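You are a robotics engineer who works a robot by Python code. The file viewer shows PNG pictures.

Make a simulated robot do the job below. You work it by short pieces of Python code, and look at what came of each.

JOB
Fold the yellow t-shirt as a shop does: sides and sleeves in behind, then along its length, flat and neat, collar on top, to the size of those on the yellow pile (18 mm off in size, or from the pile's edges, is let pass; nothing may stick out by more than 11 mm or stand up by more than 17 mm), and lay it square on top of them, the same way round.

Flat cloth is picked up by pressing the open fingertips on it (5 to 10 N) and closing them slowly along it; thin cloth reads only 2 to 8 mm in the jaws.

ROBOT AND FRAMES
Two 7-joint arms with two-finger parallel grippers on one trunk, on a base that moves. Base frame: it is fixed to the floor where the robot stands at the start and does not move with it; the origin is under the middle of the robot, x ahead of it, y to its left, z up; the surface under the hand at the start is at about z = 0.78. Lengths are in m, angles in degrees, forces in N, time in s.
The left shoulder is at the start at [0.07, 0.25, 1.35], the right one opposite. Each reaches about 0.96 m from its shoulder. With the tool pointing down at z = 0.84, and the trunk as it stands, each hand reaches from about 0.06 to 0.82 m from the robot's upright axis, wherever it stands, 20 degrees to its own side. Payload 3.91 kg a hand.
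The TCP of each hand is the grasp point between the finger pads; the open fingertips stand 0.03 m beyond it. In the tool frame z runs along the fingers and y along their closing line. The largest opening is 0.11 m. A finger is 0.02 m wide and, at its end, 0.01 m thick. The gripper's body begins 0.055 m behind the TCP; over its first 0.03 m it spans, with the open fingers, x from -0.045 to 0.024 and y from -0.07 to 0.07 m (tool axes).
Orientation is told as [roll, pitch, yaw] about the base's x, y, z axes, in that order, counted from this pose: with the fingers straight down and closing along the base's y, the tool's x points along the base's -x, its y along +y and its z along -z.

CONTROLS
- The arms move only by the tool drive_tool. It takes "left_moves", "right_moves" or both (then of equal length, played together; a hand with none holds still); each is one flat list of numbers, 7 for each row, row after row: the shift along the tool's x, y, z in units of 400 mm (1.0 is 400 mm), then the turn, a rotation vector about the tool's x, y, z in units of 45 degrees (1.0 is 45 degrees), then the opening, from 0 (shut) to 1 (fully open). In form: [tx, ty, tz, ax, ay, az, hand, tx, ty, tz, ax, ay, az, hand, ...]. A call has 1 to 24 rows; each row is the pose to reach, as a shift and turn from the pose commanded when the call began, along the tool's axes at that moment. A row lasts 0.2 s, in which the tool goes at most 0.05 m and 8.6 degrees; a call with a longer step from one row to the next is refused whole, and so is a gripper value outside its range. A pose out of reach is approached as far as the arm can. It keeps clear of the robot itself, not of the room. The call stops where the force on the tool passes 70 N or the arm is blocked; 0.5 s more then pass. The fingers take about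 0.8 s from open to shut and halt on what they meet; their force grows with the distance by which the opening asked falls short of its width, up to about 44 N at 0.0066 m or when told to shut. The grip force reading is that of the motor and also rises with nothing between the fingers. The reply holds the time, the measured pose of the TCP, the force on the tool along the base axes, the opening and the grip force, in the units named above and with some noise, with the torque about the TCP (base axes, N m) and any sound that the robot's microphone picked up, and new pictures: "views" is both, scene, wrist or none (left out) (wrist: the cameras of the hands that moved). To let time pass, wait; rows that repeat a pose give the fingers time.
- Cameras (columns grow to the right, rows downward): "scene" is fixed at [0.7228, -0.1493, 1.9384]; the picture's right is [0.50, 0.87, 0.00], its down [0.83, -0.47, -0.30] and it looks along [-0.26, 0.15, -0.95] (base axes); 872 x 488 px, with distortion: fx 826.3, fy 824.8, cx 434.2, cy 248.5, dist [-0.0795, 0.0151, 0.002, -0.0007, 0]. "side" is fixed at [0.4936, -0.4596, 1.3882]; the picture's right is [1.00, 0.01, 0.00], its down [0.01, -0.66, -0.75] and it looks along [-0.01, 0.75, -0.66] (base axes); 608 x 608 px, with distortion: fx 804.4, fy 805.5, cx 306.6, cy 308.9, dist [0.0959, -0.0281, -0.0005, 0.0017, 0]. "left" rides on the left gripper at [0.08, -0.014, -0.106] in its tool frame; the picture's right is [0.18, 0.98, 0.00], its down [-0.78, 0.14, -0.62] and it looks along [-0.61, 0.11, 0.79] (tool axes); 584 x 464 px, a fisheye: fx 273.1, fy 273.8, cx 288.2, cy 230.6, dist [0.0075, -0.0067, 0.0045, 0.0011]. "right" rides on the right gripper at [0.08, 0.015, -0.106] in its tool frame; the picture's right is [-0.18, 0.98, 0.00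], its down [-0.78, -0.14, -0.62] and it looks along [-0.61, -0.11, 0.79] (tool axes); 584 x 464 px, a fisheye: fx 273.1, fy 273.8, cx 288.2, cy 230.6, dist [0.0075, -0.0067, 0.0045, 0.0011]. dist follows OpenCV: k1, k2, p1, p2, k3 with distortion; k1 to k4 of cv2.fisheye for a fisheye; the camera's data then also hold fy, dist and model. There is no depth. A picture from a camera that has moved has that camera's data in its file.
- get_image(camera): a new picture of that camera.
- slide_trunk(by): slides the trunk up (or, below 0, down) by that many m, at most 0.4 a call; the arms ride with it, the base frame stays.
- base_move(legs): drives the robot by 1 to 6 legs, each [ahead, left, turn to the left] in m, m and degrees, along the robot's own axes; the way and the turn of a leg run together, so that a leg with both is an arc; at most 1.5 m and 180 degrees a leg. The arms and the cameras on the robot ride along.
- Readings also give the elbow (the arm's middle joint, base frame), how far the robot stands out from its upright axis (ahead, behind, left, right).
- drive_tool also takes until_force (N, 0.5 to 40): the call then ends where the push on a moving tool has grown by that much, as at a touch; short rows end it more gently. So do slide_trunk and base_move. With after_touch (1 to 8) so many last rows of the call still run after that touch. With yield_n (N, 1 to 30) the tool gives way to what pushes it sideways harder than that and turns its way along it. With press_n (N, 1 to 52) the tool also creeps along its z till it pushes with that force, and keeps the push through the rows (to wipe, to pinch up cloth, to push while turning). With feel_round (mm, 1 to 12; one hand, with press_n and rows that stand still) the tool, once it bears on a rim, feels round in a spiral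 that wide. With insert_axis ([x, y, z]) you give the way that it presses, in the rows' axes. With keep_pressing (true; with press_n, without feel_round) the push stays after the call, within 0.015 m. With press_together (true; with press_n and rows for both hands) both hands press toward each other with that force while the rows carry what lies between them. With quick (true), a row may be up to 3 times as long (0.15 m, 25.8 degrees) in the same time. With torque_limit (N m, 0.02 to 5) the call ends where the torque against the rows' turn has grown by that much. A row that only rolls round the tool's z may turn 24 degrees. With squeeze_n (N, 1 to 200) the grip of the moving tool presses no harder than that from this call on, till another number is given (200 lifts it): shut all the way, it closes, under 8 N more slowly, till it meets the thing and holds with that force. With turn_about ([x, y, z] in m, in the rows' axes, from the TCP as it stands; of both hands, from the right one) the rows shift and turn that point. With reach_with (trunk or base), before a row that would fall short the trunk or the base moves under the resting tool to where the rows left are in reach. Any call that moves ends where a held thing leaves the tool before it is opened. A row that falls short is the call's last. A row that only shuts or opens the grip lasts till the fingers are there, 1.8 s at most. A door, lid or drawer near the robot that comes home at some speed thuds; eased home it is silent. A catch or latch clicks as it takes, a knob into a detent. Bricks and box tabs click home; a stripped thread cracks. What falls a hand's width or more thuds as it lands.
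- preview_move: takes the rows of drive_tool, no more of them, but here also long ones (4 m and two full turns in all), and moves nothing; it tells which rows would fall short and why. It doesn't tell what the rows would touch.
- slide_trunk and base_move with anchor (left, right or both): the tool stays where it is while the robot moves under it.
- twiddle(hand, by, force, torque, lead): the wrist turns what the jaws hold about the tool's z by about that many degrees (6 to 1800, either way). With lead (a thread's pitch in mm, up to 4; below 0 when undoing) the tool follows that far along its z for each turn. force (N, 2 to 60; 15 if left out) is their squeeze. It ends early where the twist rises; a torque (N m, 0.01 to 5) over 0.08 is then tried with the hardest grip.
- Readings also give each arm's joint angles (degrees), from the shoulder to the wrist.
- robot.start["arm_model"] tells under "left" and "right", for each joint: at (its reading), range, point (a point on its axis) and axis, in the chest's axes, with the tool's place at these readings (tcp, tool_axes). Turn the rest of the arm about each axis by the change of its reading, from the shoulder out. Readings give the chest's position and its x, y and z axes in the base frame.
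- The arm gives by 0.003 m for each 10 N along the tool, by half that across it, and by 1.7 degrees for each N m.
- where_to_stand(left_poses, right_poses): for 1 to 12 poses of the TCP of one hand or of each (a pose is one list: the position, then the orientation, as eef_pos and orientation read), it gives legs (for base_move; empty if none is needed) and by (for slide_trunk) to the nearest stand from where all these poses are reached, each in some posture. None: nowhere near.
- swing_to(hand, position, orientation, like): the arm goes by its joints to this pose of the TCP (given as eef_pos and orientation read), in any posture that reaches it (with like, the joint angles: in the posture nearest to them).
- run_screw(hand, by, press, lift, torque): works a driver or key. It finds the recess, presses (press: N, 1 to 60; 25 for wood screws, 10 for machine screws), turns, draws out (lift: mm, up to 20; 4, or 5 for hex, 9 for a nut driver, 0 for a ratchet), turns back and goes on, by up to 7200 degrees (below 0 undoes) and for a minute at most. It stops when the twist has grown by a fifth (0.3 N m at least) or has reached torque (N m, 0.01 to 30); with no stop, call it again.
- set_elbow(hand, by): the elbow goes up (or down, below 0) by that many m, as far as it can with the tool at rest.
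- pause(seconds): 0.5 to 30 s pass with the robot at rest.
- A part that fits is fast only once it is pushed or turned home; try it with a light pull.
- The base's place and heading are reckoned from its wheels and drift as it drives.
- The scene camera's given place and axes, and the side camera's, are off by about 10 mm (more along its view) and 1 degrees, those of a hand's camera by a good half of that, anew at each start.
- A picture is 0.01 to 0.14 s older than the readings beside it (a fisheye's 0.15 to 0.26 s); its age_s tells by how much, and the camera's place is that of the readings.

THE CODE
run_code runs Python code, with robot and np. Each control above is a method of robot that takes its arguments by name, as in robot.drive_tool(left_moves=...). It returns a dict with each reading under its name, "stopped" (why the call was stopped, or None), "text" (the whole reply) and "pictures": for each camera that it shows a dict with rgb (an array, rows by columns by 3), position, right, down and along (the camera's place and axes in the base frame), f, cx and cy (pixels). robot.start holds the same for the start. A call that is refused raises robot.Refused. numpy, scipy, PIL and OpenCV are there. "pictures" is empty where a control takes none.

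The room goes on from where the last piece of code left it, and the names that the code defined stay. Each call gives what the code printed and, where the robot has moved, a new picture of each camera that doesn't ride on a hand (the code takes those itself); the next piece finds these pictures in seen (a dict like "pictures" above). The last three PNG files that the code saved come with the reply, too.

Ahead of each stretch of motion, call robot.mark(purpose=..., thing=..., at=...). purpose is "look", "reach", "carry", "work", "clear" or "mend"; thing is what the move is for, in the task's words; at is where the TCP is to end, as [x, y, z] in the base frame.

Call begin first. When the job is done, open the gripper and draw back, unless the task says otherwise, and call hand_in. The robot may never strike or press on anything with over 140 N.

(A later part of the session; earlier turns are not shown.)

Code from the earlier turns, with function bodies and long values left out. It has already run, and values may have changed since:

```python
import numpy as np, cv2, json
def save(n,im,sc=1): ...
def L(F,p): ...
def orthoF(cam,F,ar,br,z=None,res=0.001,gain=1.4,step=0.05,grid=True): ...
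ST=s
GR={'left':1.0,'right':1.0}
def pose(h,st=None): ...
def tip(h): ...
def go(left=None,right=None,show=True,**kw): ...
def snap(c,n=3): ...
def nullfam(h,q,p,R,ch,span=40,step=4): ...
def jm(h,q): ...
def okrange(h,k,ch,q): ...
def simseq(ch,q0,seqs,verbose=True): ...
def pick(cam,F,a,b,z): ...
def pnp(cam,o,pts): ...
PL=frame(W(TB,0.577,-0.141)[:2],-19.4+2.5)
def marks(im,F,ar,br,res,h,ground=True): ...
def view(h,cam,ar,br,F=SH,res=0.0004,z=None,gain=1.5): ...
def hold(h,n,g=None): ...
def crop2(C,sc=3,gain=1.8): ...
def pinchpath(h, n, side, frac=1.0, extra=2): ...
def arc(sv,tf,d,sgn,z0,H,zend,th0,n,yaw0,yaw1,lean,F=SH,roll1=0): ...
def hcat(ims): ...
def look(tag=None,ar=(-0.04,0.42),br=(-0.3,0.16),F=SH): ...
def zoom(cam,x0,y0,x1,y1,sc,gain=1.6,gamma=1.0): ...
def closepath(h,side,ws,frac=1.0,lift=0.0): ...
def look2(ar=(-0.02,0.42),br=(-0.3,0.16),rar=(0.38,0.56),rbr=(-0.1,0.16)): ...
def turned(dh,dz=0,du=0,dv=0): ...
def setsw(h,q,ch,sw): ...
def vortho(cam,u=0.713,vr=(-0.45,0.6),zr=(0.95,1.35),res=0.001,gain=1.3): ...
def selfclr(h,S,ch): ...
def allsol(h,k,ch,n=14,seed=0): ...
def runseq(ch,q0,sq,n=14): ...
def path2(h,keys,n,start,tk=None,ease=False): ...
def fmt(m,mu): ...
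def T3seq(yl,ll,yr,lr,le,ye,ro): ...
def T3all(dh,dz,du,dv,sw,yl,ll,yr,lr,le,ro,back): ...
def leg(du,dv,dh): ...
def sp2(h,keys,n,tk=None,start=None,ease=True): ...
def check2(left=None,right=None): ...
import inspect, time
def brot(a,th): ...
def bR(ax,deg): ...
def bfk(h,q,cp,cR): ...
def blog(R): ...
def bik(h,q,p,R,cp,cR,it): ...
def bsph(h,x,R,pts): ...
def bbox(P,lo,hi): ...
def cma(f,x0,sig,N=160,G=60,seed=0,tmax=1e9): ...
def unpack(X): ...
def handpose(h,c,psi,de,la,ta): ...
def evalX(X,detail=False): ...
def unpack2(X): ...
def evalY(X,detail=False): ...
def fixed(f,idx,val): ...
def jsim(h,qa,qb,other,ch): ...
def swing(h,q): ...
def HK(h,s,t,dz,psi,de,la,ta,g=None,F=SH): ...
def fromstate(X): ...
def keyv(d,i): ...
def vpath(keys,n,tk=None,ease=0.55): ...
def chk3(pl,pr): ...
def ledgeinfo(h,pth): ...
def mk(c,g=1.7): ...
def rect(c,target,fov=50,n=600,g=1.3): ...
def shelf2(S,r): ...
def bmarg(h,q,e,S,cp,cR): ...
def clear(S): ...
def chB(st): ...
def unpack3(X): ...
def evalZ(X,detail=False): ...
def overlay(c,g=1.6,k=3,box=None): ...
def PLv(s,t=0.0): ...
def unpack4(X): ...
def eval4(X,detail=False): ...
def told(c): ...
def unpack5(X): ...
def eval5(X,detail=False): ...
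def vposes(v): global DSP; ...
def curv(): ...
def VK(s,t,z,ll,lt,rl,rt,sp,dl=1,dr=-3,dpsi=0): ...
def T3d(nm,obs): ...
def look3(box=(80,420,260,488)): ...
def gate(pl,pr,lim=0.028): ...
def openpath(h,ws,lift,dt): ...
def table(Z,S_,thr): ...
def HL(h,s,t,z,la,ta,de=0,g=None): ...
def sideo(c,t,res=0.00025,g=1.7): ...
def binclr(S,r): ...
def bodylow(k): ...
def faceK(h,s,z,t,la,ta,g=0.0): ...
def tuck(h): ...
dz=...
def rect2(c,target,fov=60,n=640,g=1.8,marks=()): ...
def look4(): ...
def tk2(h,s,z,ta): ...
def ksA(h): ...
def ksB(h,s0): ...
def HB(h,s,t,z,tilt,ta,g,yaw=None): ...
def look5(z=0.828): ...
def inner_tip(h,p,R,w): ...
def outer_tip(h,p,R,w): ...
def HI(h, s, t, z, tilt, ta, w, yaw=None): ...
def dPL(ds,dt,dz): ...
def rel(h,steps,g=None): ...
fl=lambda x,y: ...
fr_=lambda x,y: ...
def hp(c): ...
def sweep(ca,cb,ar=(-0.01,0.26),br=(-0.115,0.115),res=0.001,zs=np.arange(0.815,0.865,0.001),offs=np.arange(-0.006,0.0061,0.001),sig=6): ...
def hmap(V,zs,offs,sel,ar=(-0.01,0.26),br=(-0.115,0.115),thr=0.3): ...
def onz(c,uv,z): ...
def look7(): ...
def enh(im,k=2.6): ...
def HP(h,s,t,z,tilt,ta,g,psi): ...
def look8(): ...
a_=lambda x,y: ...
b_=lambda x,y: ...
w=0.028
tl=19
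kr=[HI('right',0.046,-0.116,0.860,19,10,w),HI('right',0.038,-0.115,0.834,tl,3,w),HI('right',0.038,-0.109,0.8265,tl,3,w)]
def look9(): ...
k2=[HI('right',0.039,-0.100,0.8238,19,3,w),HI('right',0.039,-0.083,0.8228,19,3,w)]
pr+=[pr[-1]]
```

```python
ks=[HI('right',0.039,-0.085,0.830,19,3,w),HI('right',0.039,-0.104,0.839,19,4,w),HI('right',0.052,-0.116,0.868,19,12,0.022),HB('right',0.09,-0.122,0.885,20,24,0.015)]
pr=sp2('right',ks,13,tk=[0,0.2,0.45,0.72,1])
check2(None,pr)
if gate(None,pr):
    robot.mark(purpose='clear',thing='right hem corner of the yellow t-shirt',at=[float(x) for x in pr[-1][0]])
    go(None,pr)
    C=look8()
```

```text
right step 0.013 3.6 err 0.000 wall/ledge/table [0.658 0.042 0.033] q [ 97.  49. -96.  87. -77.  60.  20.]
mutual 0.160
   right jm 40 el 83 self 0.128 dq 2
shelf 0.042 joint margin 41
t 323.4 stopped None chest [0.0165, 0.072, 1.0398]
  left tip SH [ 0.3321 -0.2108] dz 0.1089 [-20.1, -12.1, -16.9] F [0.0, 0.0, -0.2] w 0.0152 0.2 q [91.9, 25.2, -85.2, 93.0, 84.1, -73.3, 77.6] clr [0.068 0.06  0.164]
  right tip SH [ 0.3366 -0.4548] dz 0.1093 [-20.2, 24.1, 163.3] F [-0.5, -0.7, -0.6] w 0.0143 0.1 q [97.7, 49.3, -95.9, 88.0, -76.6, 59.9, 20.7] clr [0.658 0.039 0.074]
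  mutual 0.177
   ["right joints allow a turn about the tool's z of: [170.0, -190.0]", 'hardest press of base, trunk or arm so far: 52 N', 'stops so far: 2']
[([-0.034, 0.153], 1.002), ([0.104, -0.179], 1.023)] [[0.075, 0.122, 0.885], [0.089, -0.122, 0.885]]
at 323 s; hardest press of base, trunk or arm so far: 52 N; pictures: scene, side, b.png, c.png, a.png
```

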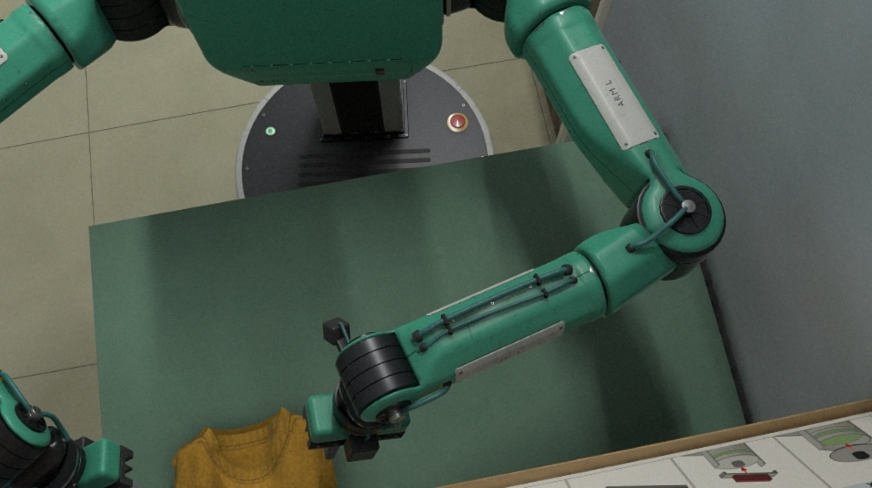

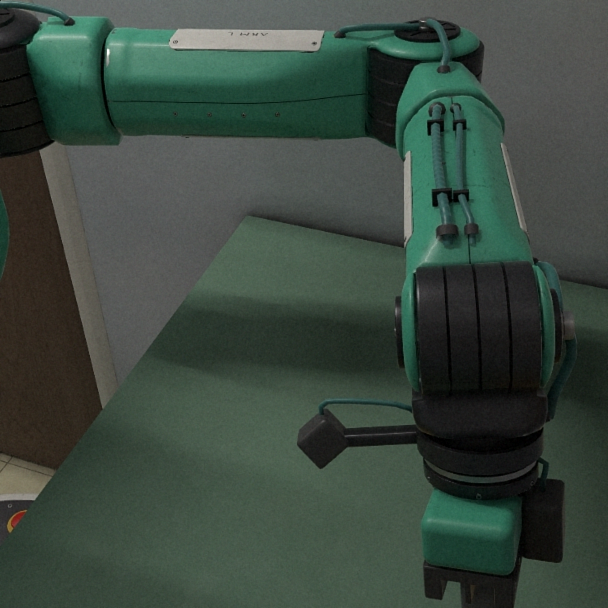

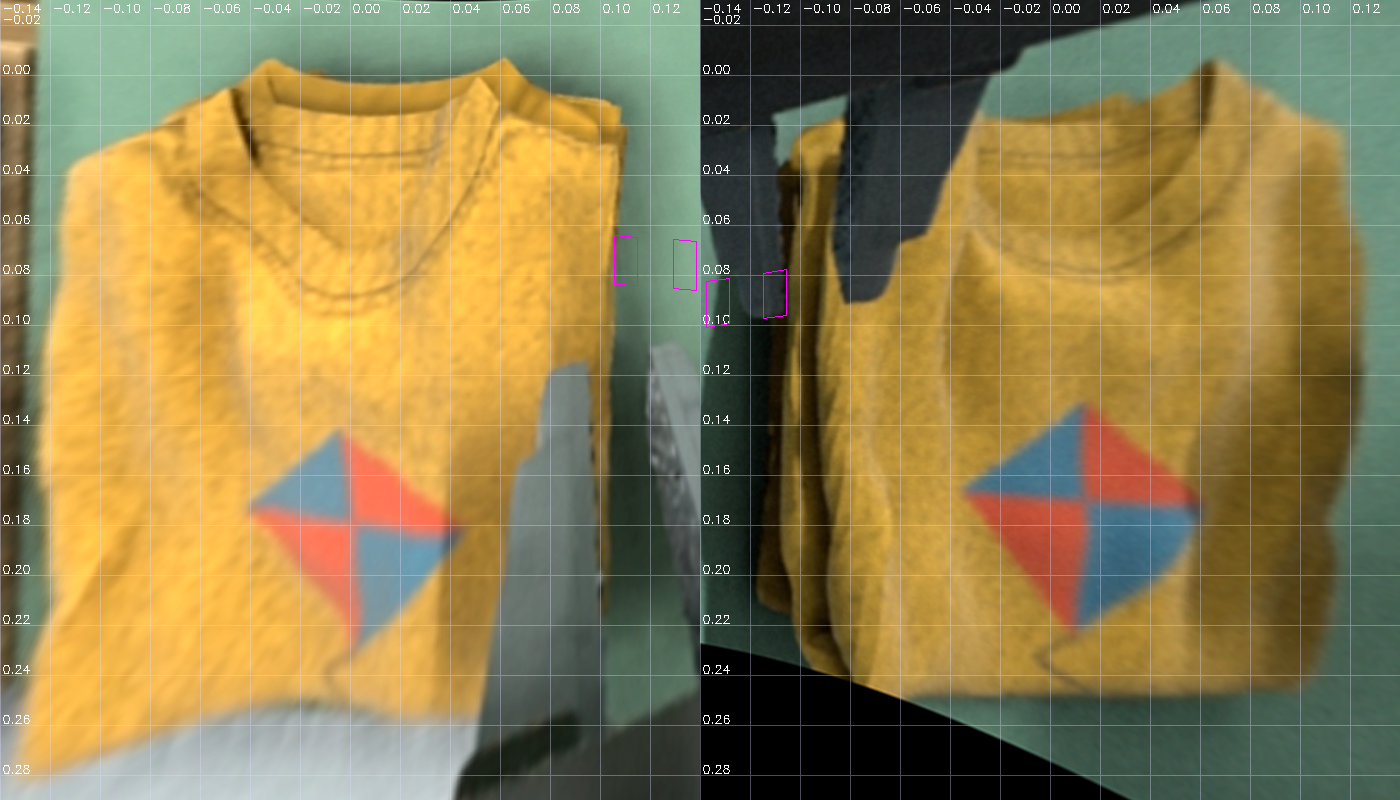

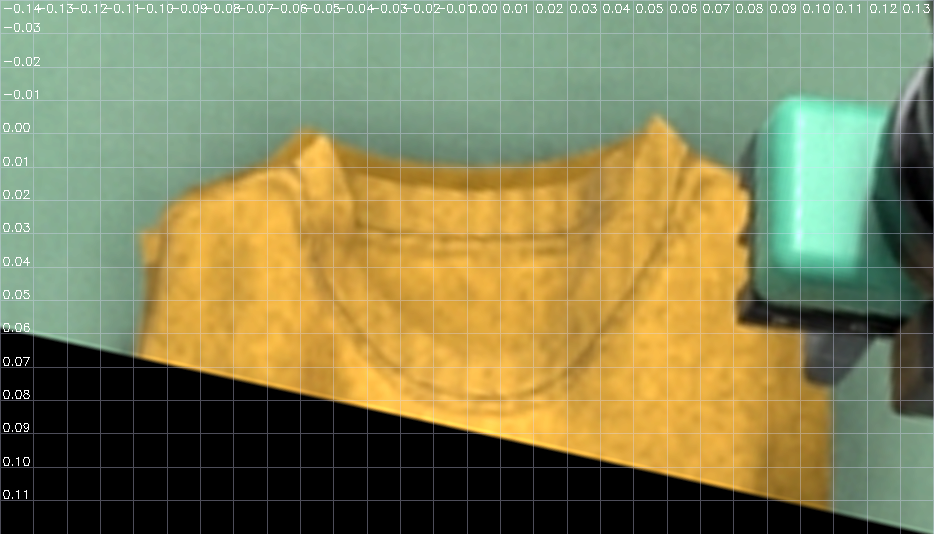

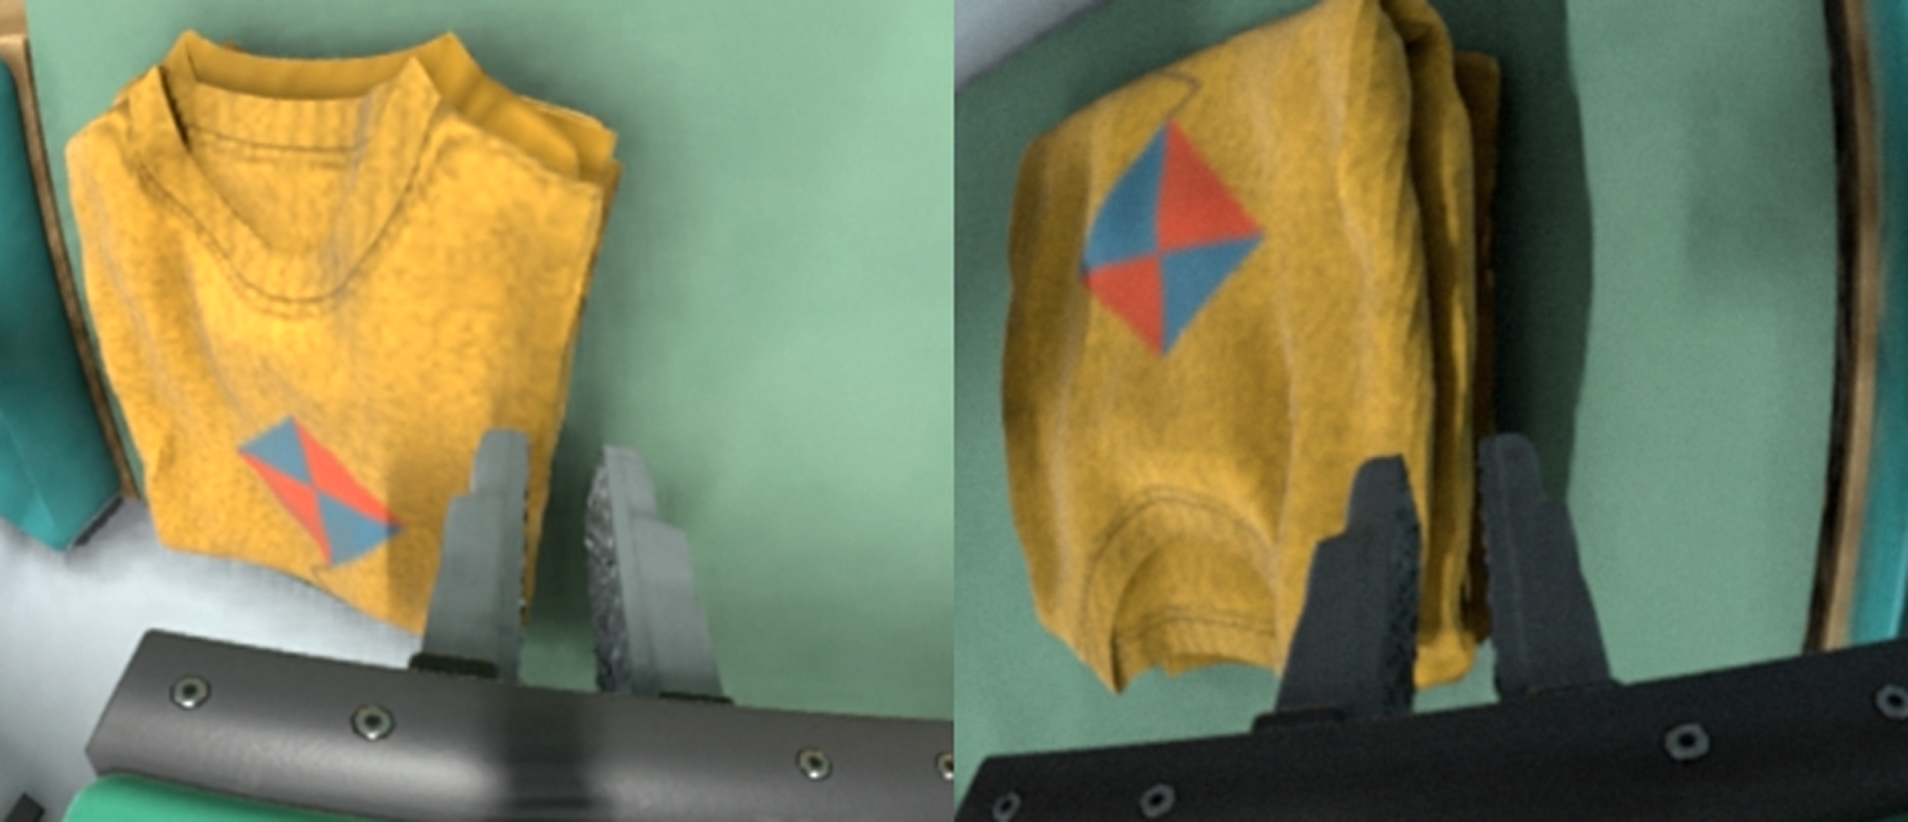

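```python
S0=C
k=HB('right',0.228,-0.087,0.866,10,46,0.006)
km=HB('right',0.15,-0.105,0.882,15,38,0.010)
pr=sp2('right',[km,k],10)
if gate(None,pr,0.03):
    robot.mark(purpose='reach',thing='raised far corner of the folded yellow t-shirt',at=[float(x) for x in k[0]])
    go(None,pr)
    time.sleep(0.6)
    C={c:snap(c,8) for c in('left','right')};CH=C
    print(np.round(L(PL,C['right']['position']),3),C['right']['position'][2])
    save('a.png',np.clip(C['right']['rgb'][110:320,80:380]*2.2,0,255).astype(np.uint8),4)
    save('b.png',orthoF(C['right'],PL,(0.12,0.29),(-0.14,0.14),z=0.825,res=0.00025,step=0.01,gain=2.2))
    save('c.png',sideo(C['left'],-0.092,g=1.8))
```

```text
shelf 0.038 joint margin 47
t 326.0 stopped None chest [0.0169, 0.0721, 1.0402]
  left tip SH [ 0.332  -0.2105] dz 0.1089 [-20.1, -12.1, -16.9] F [0.0, -0.1, 0.0] w 0.0152 0.1 q [91.9, 25.2, -85.2, 93.1, 84.1, -73.3, 77.7] clr [0.068 0.06  0.164]
  right tip SH [ 0.4777 -0.4268] dz 0.0896 [-9.7, 45.8, 163.0] F [-0.6, -0.7, -1.3] w 0.0064 0.0 q [94.4, 35.3, -100.5, 76.6, -103.8, 39.1, 35.7] clr [0.658 0.045 0.068]
  mutual 0.143
   ["right joints allow a turn about the tool's z of: [140.0, -210.0]", 'hardest press of base, trunk or arm so far: 52 N', 'stops so far: 2']
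[ 0.186 -0.122] 1.0053935856742189
at 326 s; hardest press of base, trunk or arm so far: 52 N; pictures: scene, side, a.png, b.png, c.png
```

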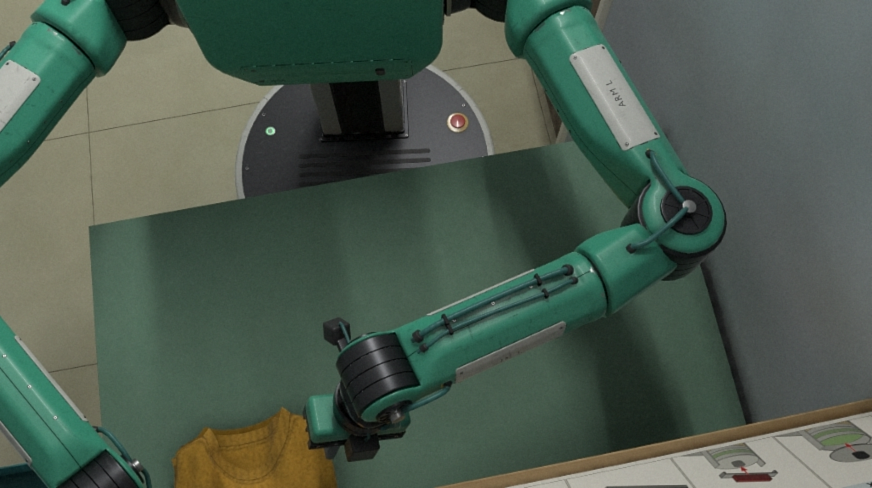

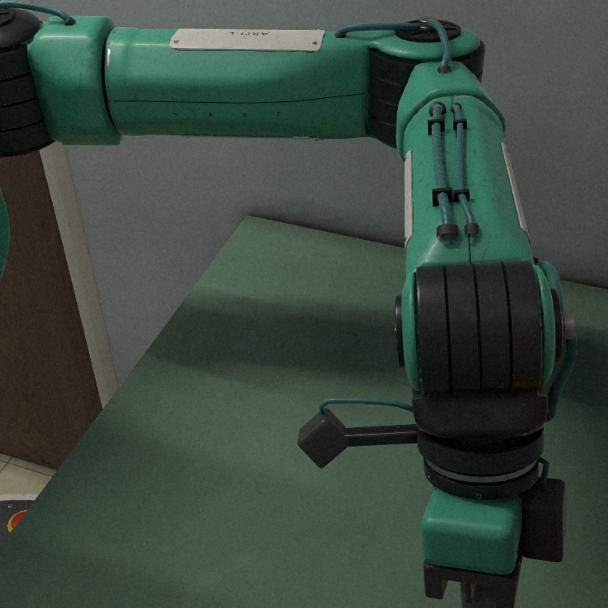

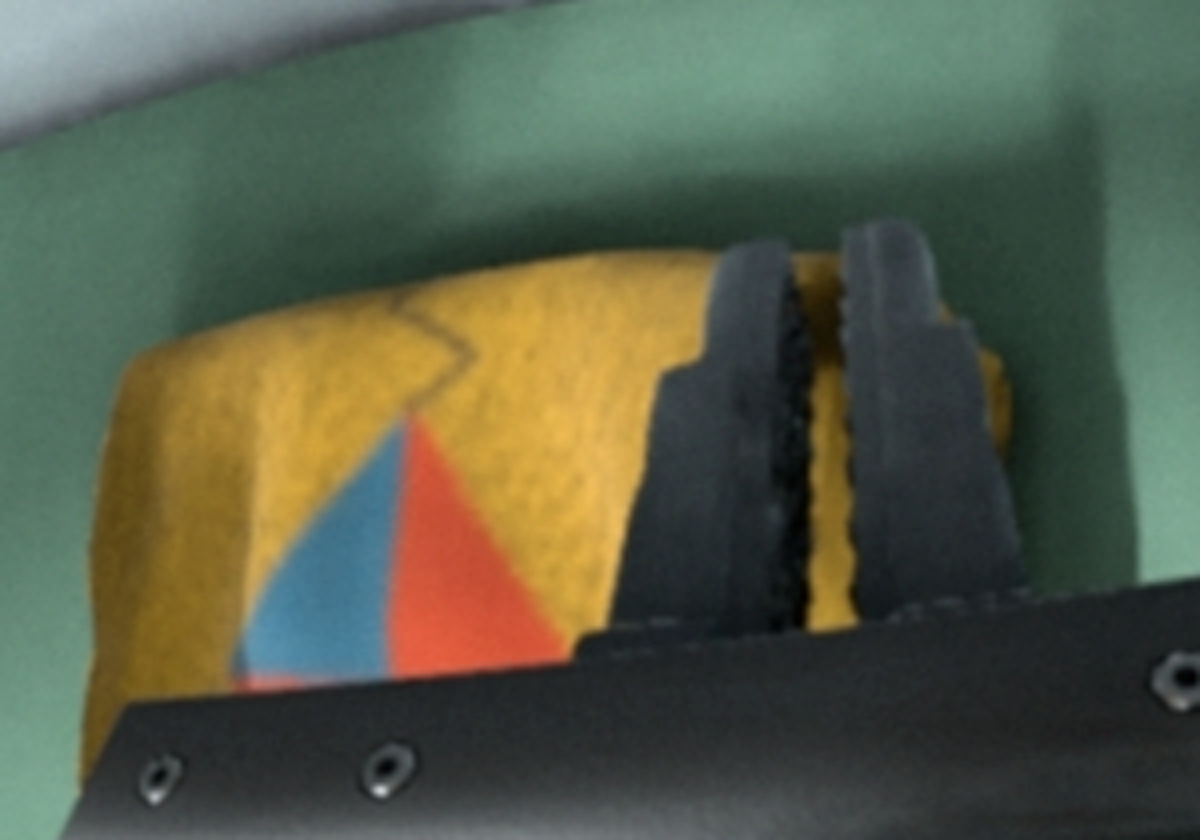

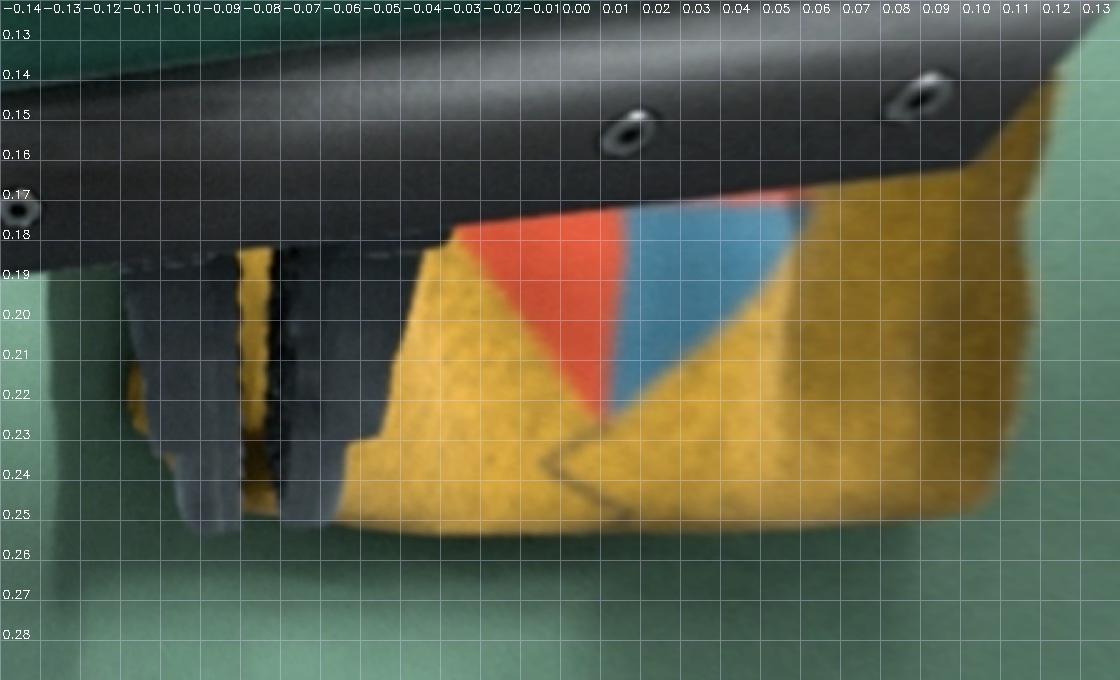

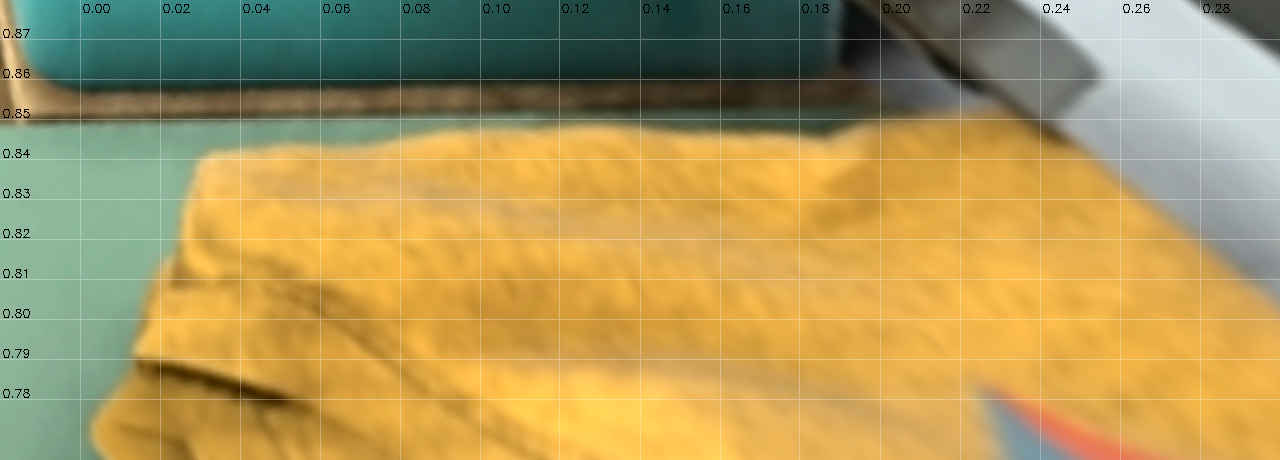

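```python
import inspect
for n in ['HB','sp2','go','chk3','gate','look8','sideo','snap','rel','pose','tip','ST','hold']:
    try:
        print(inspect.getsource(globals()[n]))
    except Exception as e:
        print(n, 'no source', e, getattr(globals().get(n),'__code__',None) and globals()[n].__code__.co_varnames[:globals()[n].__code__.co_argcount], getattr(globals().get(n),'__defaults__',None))
from PIL import Image
for c in ['scene','left','right']:
    r=robot.get_image(camera=c)
    p=r['pictures'][c]
    im=Image.fromarray(p['rgb'].astype(np.uint8))
    im=im.resize((im.width*2,im.height*2),Image.LANCZOS)
    im.save(f'now_{c}.png')
print(r['text'])
```

```text
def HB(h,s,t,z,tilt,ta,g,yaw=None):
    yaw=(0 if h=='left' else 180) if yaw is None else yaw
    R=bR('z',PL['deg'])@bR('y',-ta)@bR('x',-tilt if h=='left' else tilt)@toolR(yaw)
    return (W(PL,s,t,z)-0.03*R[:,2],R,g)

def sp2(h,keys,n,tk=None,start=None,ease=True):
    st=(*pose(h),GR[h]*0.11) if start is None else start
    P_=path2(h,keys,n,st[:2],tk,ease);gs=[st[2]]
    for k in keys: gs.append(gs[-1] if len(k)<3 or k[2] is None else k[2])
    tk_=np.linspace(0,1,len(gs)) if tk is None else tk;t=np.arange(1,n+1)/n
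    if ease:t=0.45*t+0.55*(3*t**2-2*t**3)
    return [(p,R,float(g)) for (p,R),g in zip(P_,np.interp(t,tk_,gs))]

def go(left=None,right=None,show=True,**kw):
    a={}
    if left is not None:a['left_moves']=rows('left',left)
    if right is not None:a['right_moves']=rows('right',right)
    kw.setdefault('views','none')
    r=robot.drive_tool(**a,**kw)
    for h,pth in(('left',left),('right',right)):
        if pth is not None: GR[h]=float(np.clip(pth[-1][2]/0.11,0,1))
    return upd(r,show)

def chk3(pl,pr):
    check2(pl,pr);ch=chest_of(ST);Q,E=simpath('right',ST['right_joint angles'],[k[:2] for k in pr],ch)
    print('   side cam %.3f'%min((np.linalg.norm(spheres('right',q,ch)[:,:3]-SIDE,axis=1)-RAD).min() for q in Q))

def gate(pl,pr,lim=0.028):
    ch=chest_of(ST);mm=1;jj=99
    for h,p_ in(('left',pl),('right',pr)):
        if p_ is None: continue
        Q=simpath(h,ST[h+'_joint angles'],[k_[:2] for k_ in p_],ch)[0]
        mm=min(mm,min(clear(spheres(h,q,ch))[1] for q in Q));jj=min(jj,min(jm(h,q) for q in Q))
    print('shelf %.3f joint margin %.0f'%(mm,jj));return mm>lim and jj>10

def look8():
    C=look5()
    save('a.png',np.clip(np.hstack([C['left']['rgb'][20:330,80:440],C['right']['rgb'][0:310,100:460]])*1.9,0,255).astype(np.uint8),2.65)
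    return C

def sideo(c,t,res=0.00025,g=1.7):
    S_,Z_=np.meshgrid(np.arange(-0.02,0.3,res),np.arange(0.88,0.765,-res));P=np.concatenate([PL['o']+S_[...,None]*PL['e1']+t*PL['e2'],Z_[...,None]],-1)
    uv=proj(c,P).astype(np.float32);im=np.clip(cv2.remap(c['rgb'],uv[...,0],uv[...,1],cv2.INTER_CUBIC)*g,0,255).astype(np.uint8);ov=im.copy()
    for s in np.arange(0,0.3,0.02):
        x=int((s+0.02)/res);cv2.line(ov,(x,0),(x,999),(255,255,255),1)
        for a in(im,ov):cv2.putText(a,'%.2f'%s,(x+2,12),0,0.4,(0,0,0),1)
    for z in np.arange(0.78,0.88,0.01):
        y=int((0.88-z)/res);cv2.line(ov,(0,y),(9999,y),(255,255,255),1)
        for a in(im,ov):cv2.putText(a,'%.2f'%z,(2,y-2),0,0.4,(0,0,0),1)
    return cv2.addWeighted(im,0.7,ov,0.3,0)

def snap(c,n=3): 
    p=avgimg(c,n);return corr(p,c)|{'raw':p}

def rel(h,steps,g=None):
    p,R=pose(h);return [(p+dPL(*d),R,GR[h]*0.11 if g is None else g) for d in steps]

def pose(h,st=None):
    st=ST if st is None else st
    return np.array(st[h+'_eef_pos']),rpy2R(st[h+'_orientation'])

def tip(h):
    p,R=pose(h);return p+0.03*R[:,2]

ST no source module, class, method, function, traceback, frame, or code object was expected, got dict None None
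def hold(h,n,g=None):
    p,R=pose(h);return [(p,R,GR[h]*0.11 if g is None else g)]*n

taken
at 326 s; hardest press of base, trunk or arm so far: 52 N; pictures: now_scene.png, now_left.png, now_right.png
```

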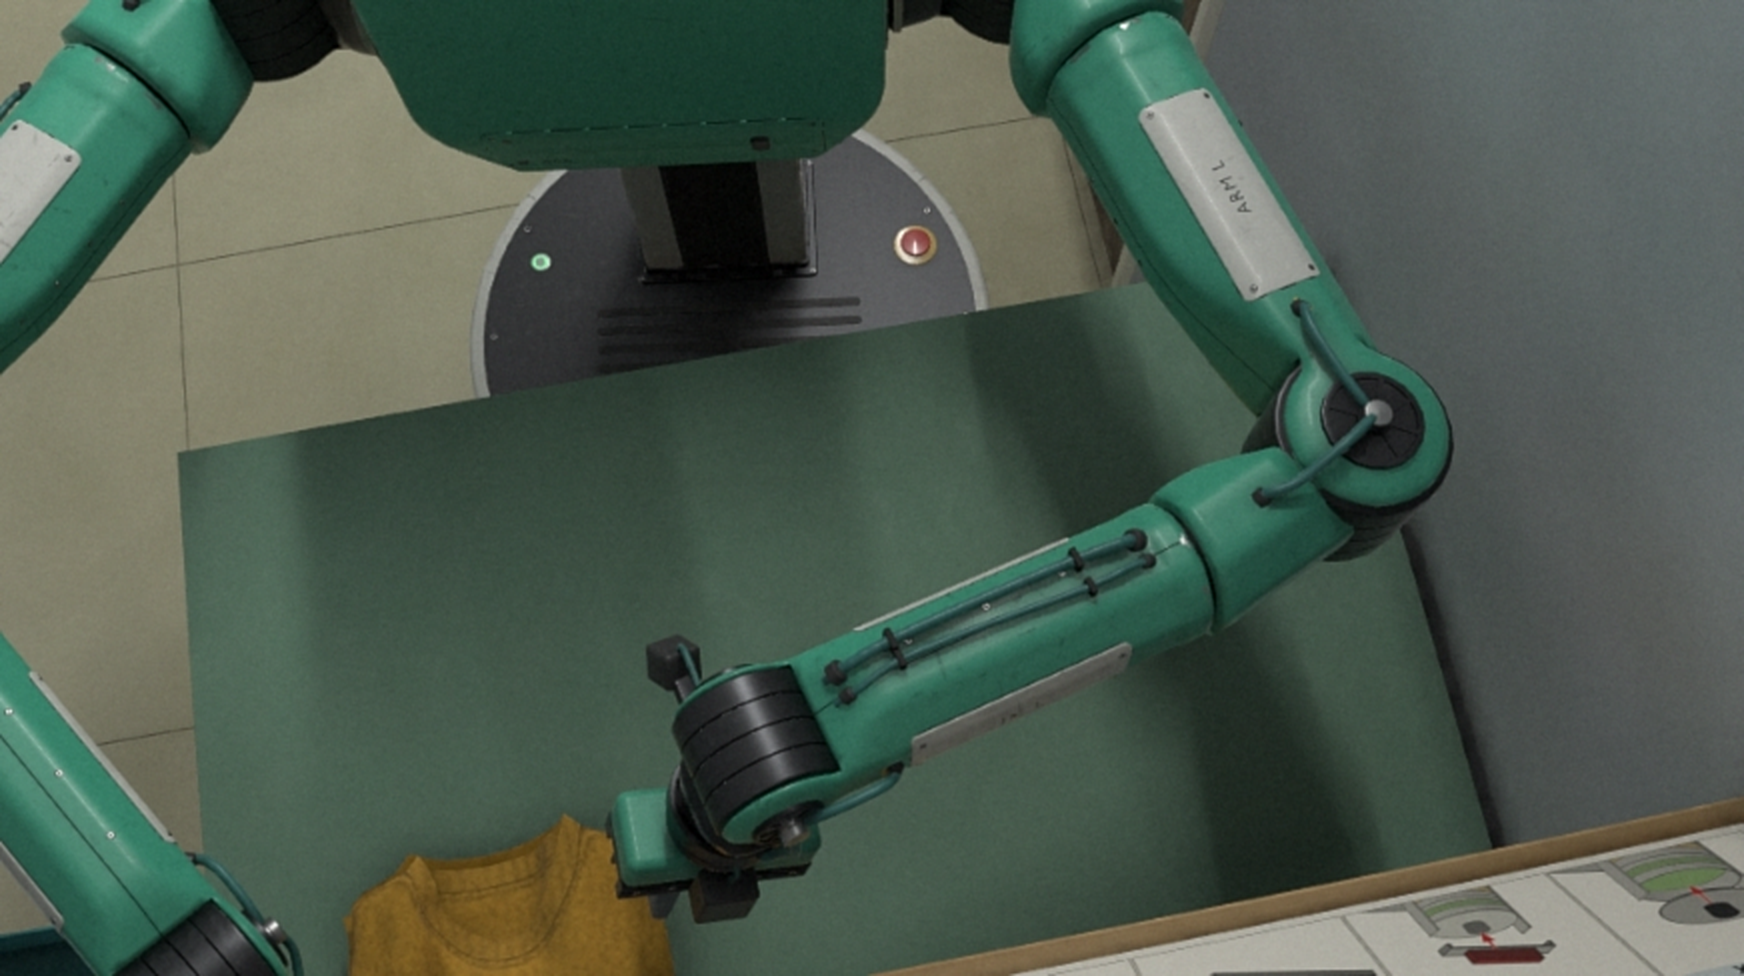

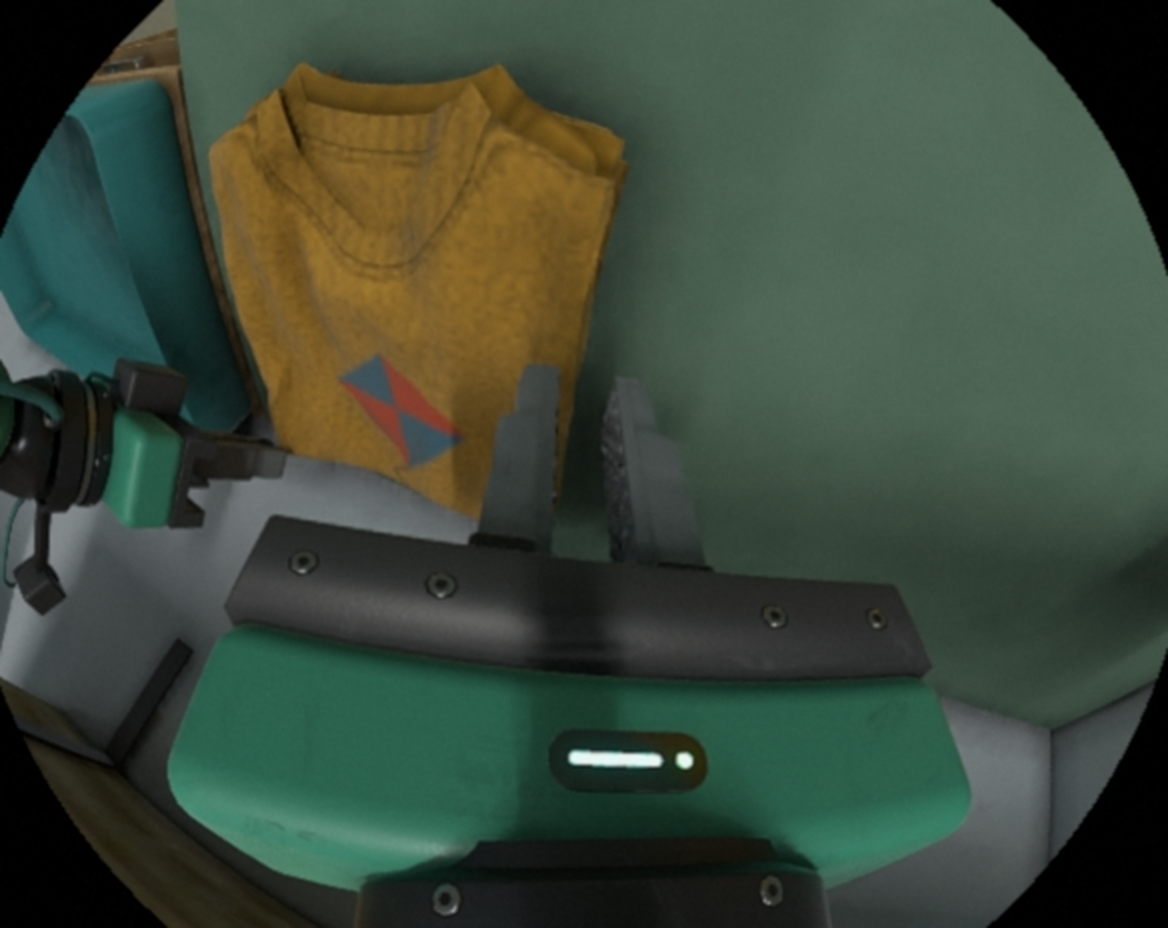

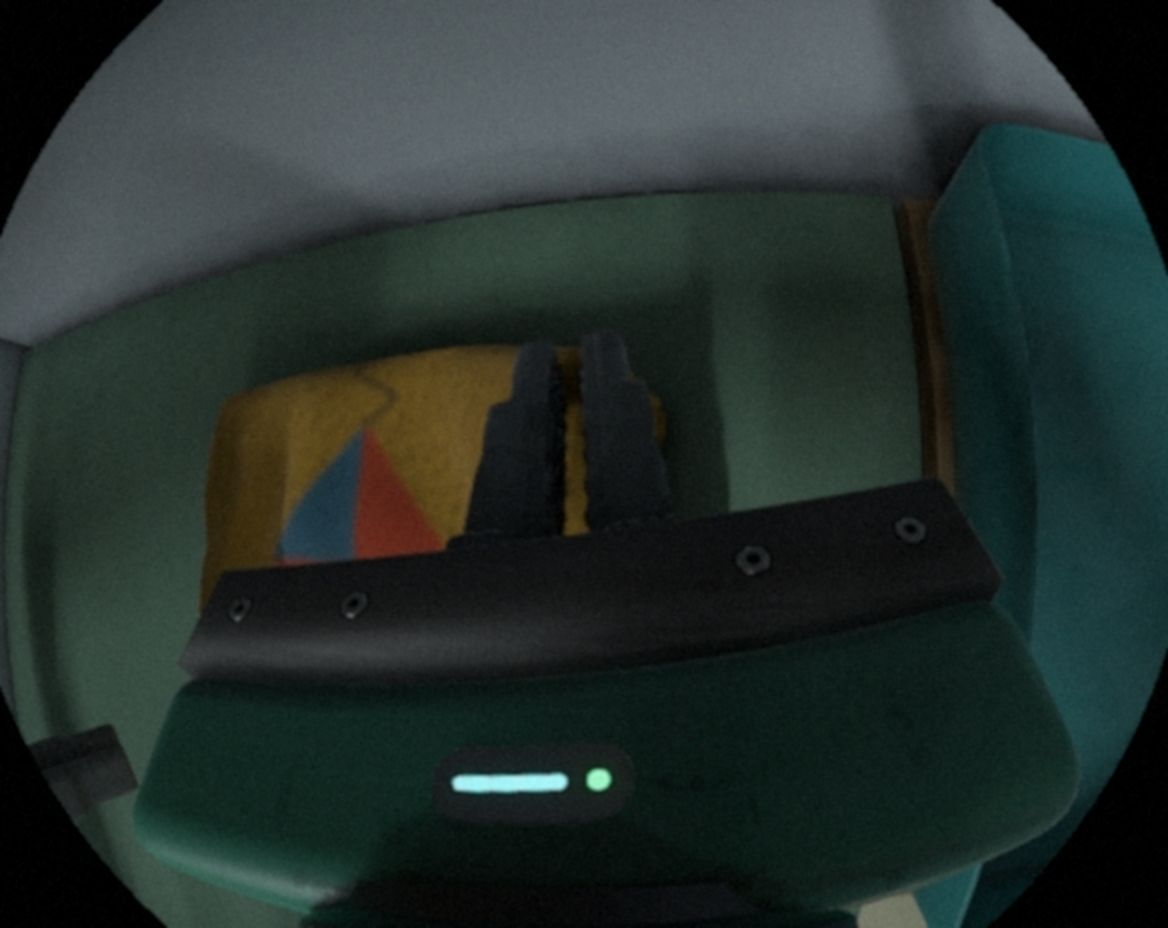

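```python
CL=snap('left',5);CR=snap('right',5)
save('a.png',sideo(CL,-0.092),1.0)
save('b.png',np.clip(CL['rgb'][150:290,90:300]*1.6,0,255).astype(np.uint8),6)
save('c.png',np.clip(CR['rgb'][130:320,80:380]*2.6,0,255).astype(np.uint8),4.5)
print(L(PL,tip('right')) if True else '')
```

```text
[ 0.2290189  -0.08797735]
at 326 s; hardest press of base, trunk or arm so far: 52 N; pictures: a.png, b.png, c.png
```

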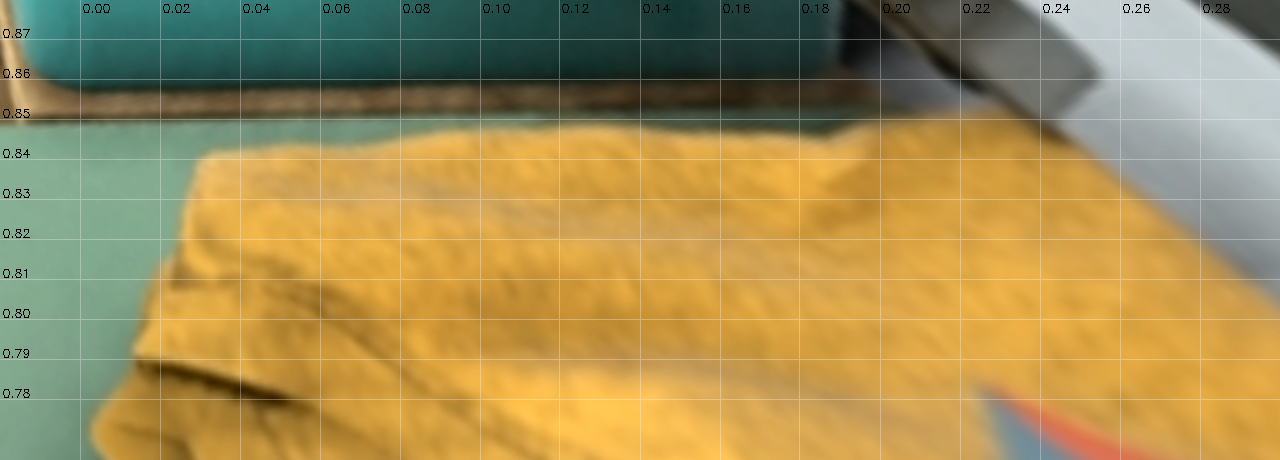

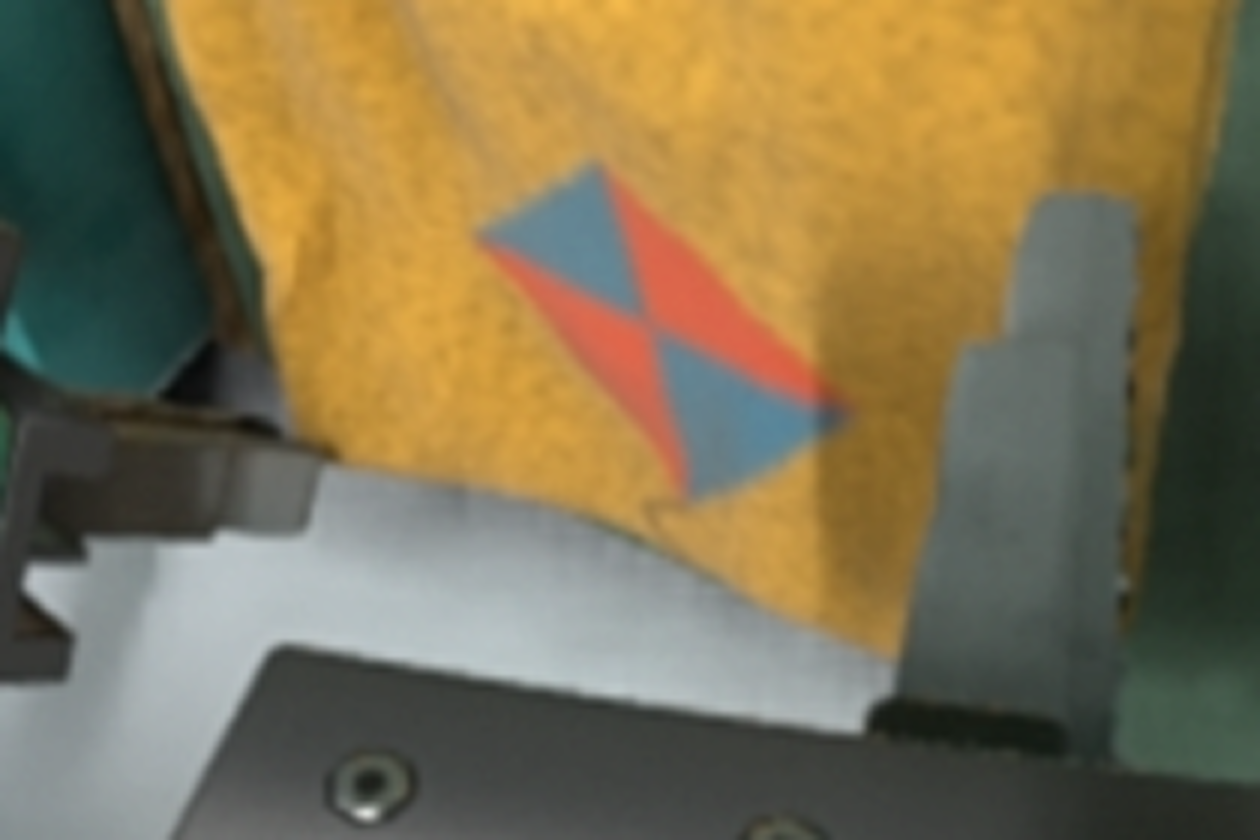

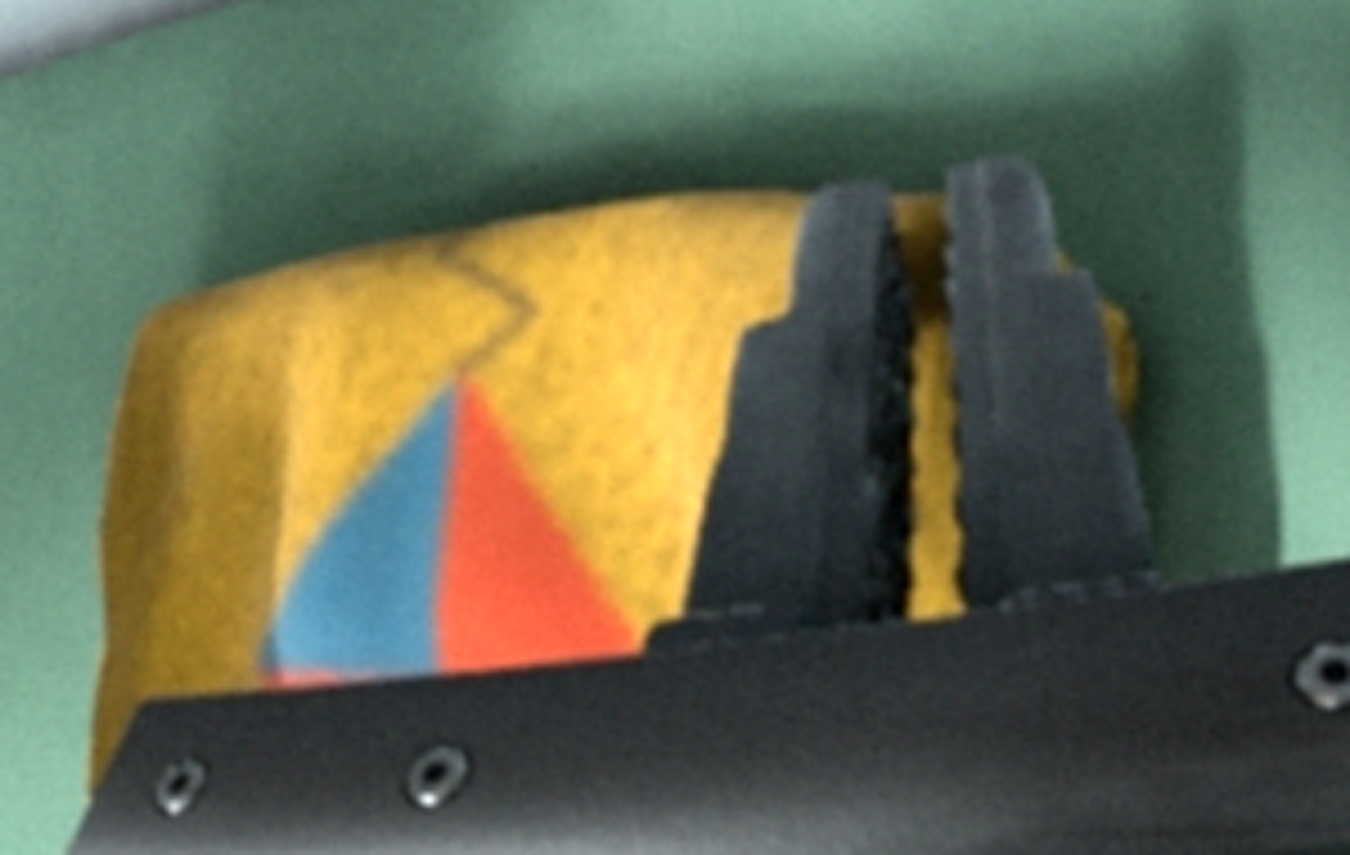

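```python
print(np.round(L(PL,CR['position']),3),CR['position'][2])
save('a.png',orthoF(CR,PL,(0.17,0.29),(-0.14,0.14),z=0.828,res=0.00022,step=0.01,gain=2.4))
save('b.png',orthoF(CR,PL,(0.17,0.29),(-0.14,0.14),z=0.838,res=0.00022,step=0.01,gain=2.4))
print({k:ST[k] for k in ST if 'force' in k})
```

```text
[ 0.186 -0.122] 1.0053935856742189
{'left_force': [0.0, -0.1, 0.0], 'left_gripper_force': 0.1, 'right_force': [-0.6, -0.7, -1.3], 'right_gripper_force': 0.0}
at 326 s; hardest press of base, trunk or arm so far: 52 N; pictures: a.png, b.png
```

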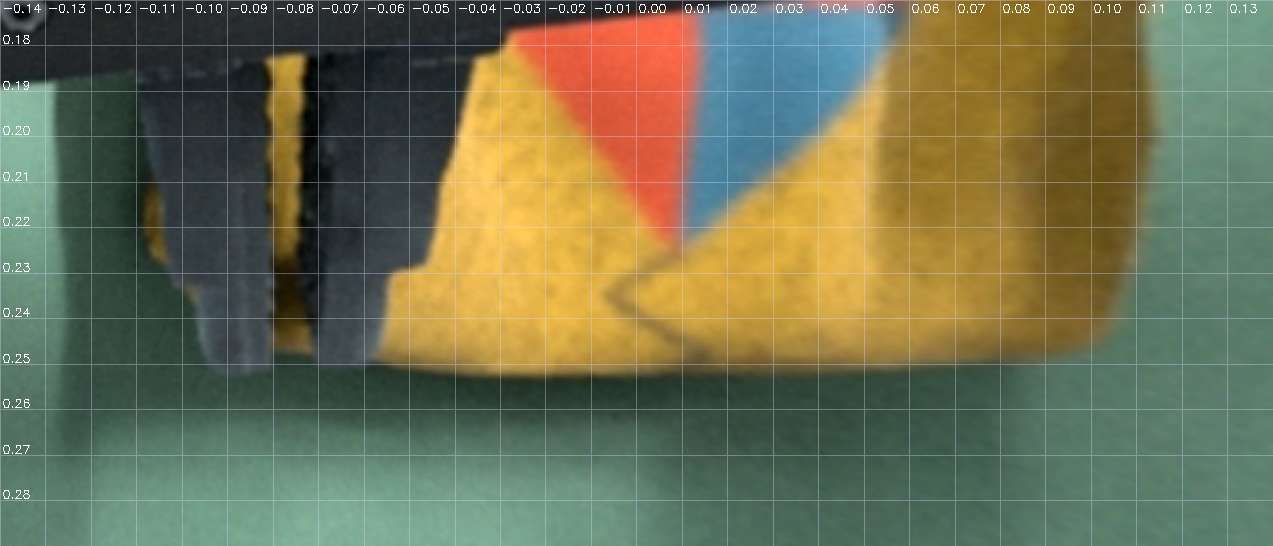

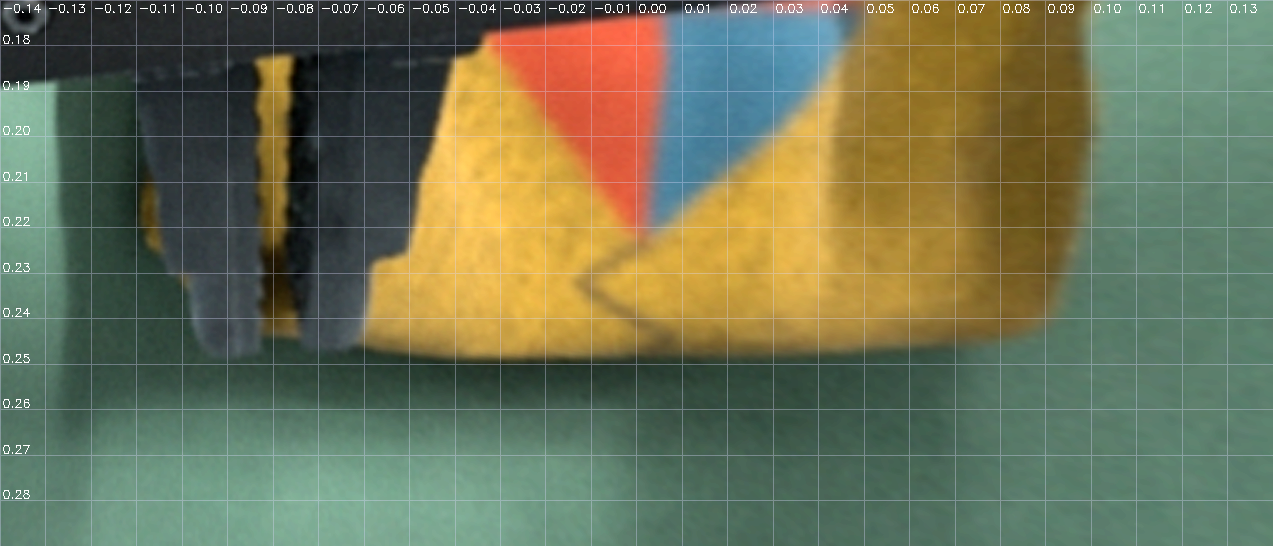

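```python
p0,R0=pose('right')
dn=[(p0+np.array([0,0,-d]),R0,GR['right']*0.11) for d in (0.006,0.012,0.017,0.022,0.026,0.029,0.032)]
print(gate(None,dn))
robot.mark(purpose='work',thing='far right corner of the folded yellow t-shirt (pat flat)',at=dn[-1][0].tolist())
r=go(right=dn,until_force=4.5)
print(np.round([*L(PL,tip('right')),tip('right')[2]],4))
CLp=snap('left',3);CRp=snap('right',3)
p1,_=pose('right')
dz=p0[2]+0.002-p1[2]
up=[(np.array([p0[0],p0[1],p1[2]+dz*f]),R0,GR['right']*0.11) for f in (0.2,0.5,0.8,1.0)]
robot.mark(purpose='clear',thing='folded yellow t-shirt',at=up[-1][0].tolist())
r=go(right=up)
time.sleep(0.8)
CL2=snap('left',5);CR2=snap('right',5)
save('a.png',np.vstack([sideo(CL,-0.092)[:260],sideo(CLp,-0.092)[:260],sideo(CL2,-0.092)[:260]]),1.0)
save('b.png',np.vstack([orthoF(c,PL,(0.17,0.27),(-0.14,0.14),z=0.828,res=0.00025,step=0.01,gain=2.4) for c in (CR,CR2)]))
save('c.png',np.clip(CL2['rgb'][20:290,80:340]*1.6,0,255).astype(np.uint8),4)
```

```text
shelf 0.050 joint margin 46
True
Traceback (most recent call last):
  File "code198", line 5, in <module>
    r=go(right=dn,until_force=4.5)
  File "code8", line 59, in go
    r=robot.drive_tool(**a,**kw)
Refused: row 1 steps farther than a row can; nothing moved
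at 326 s; hardest press of base, trunk or arm so far: 52 N; pictures: scene, side
```

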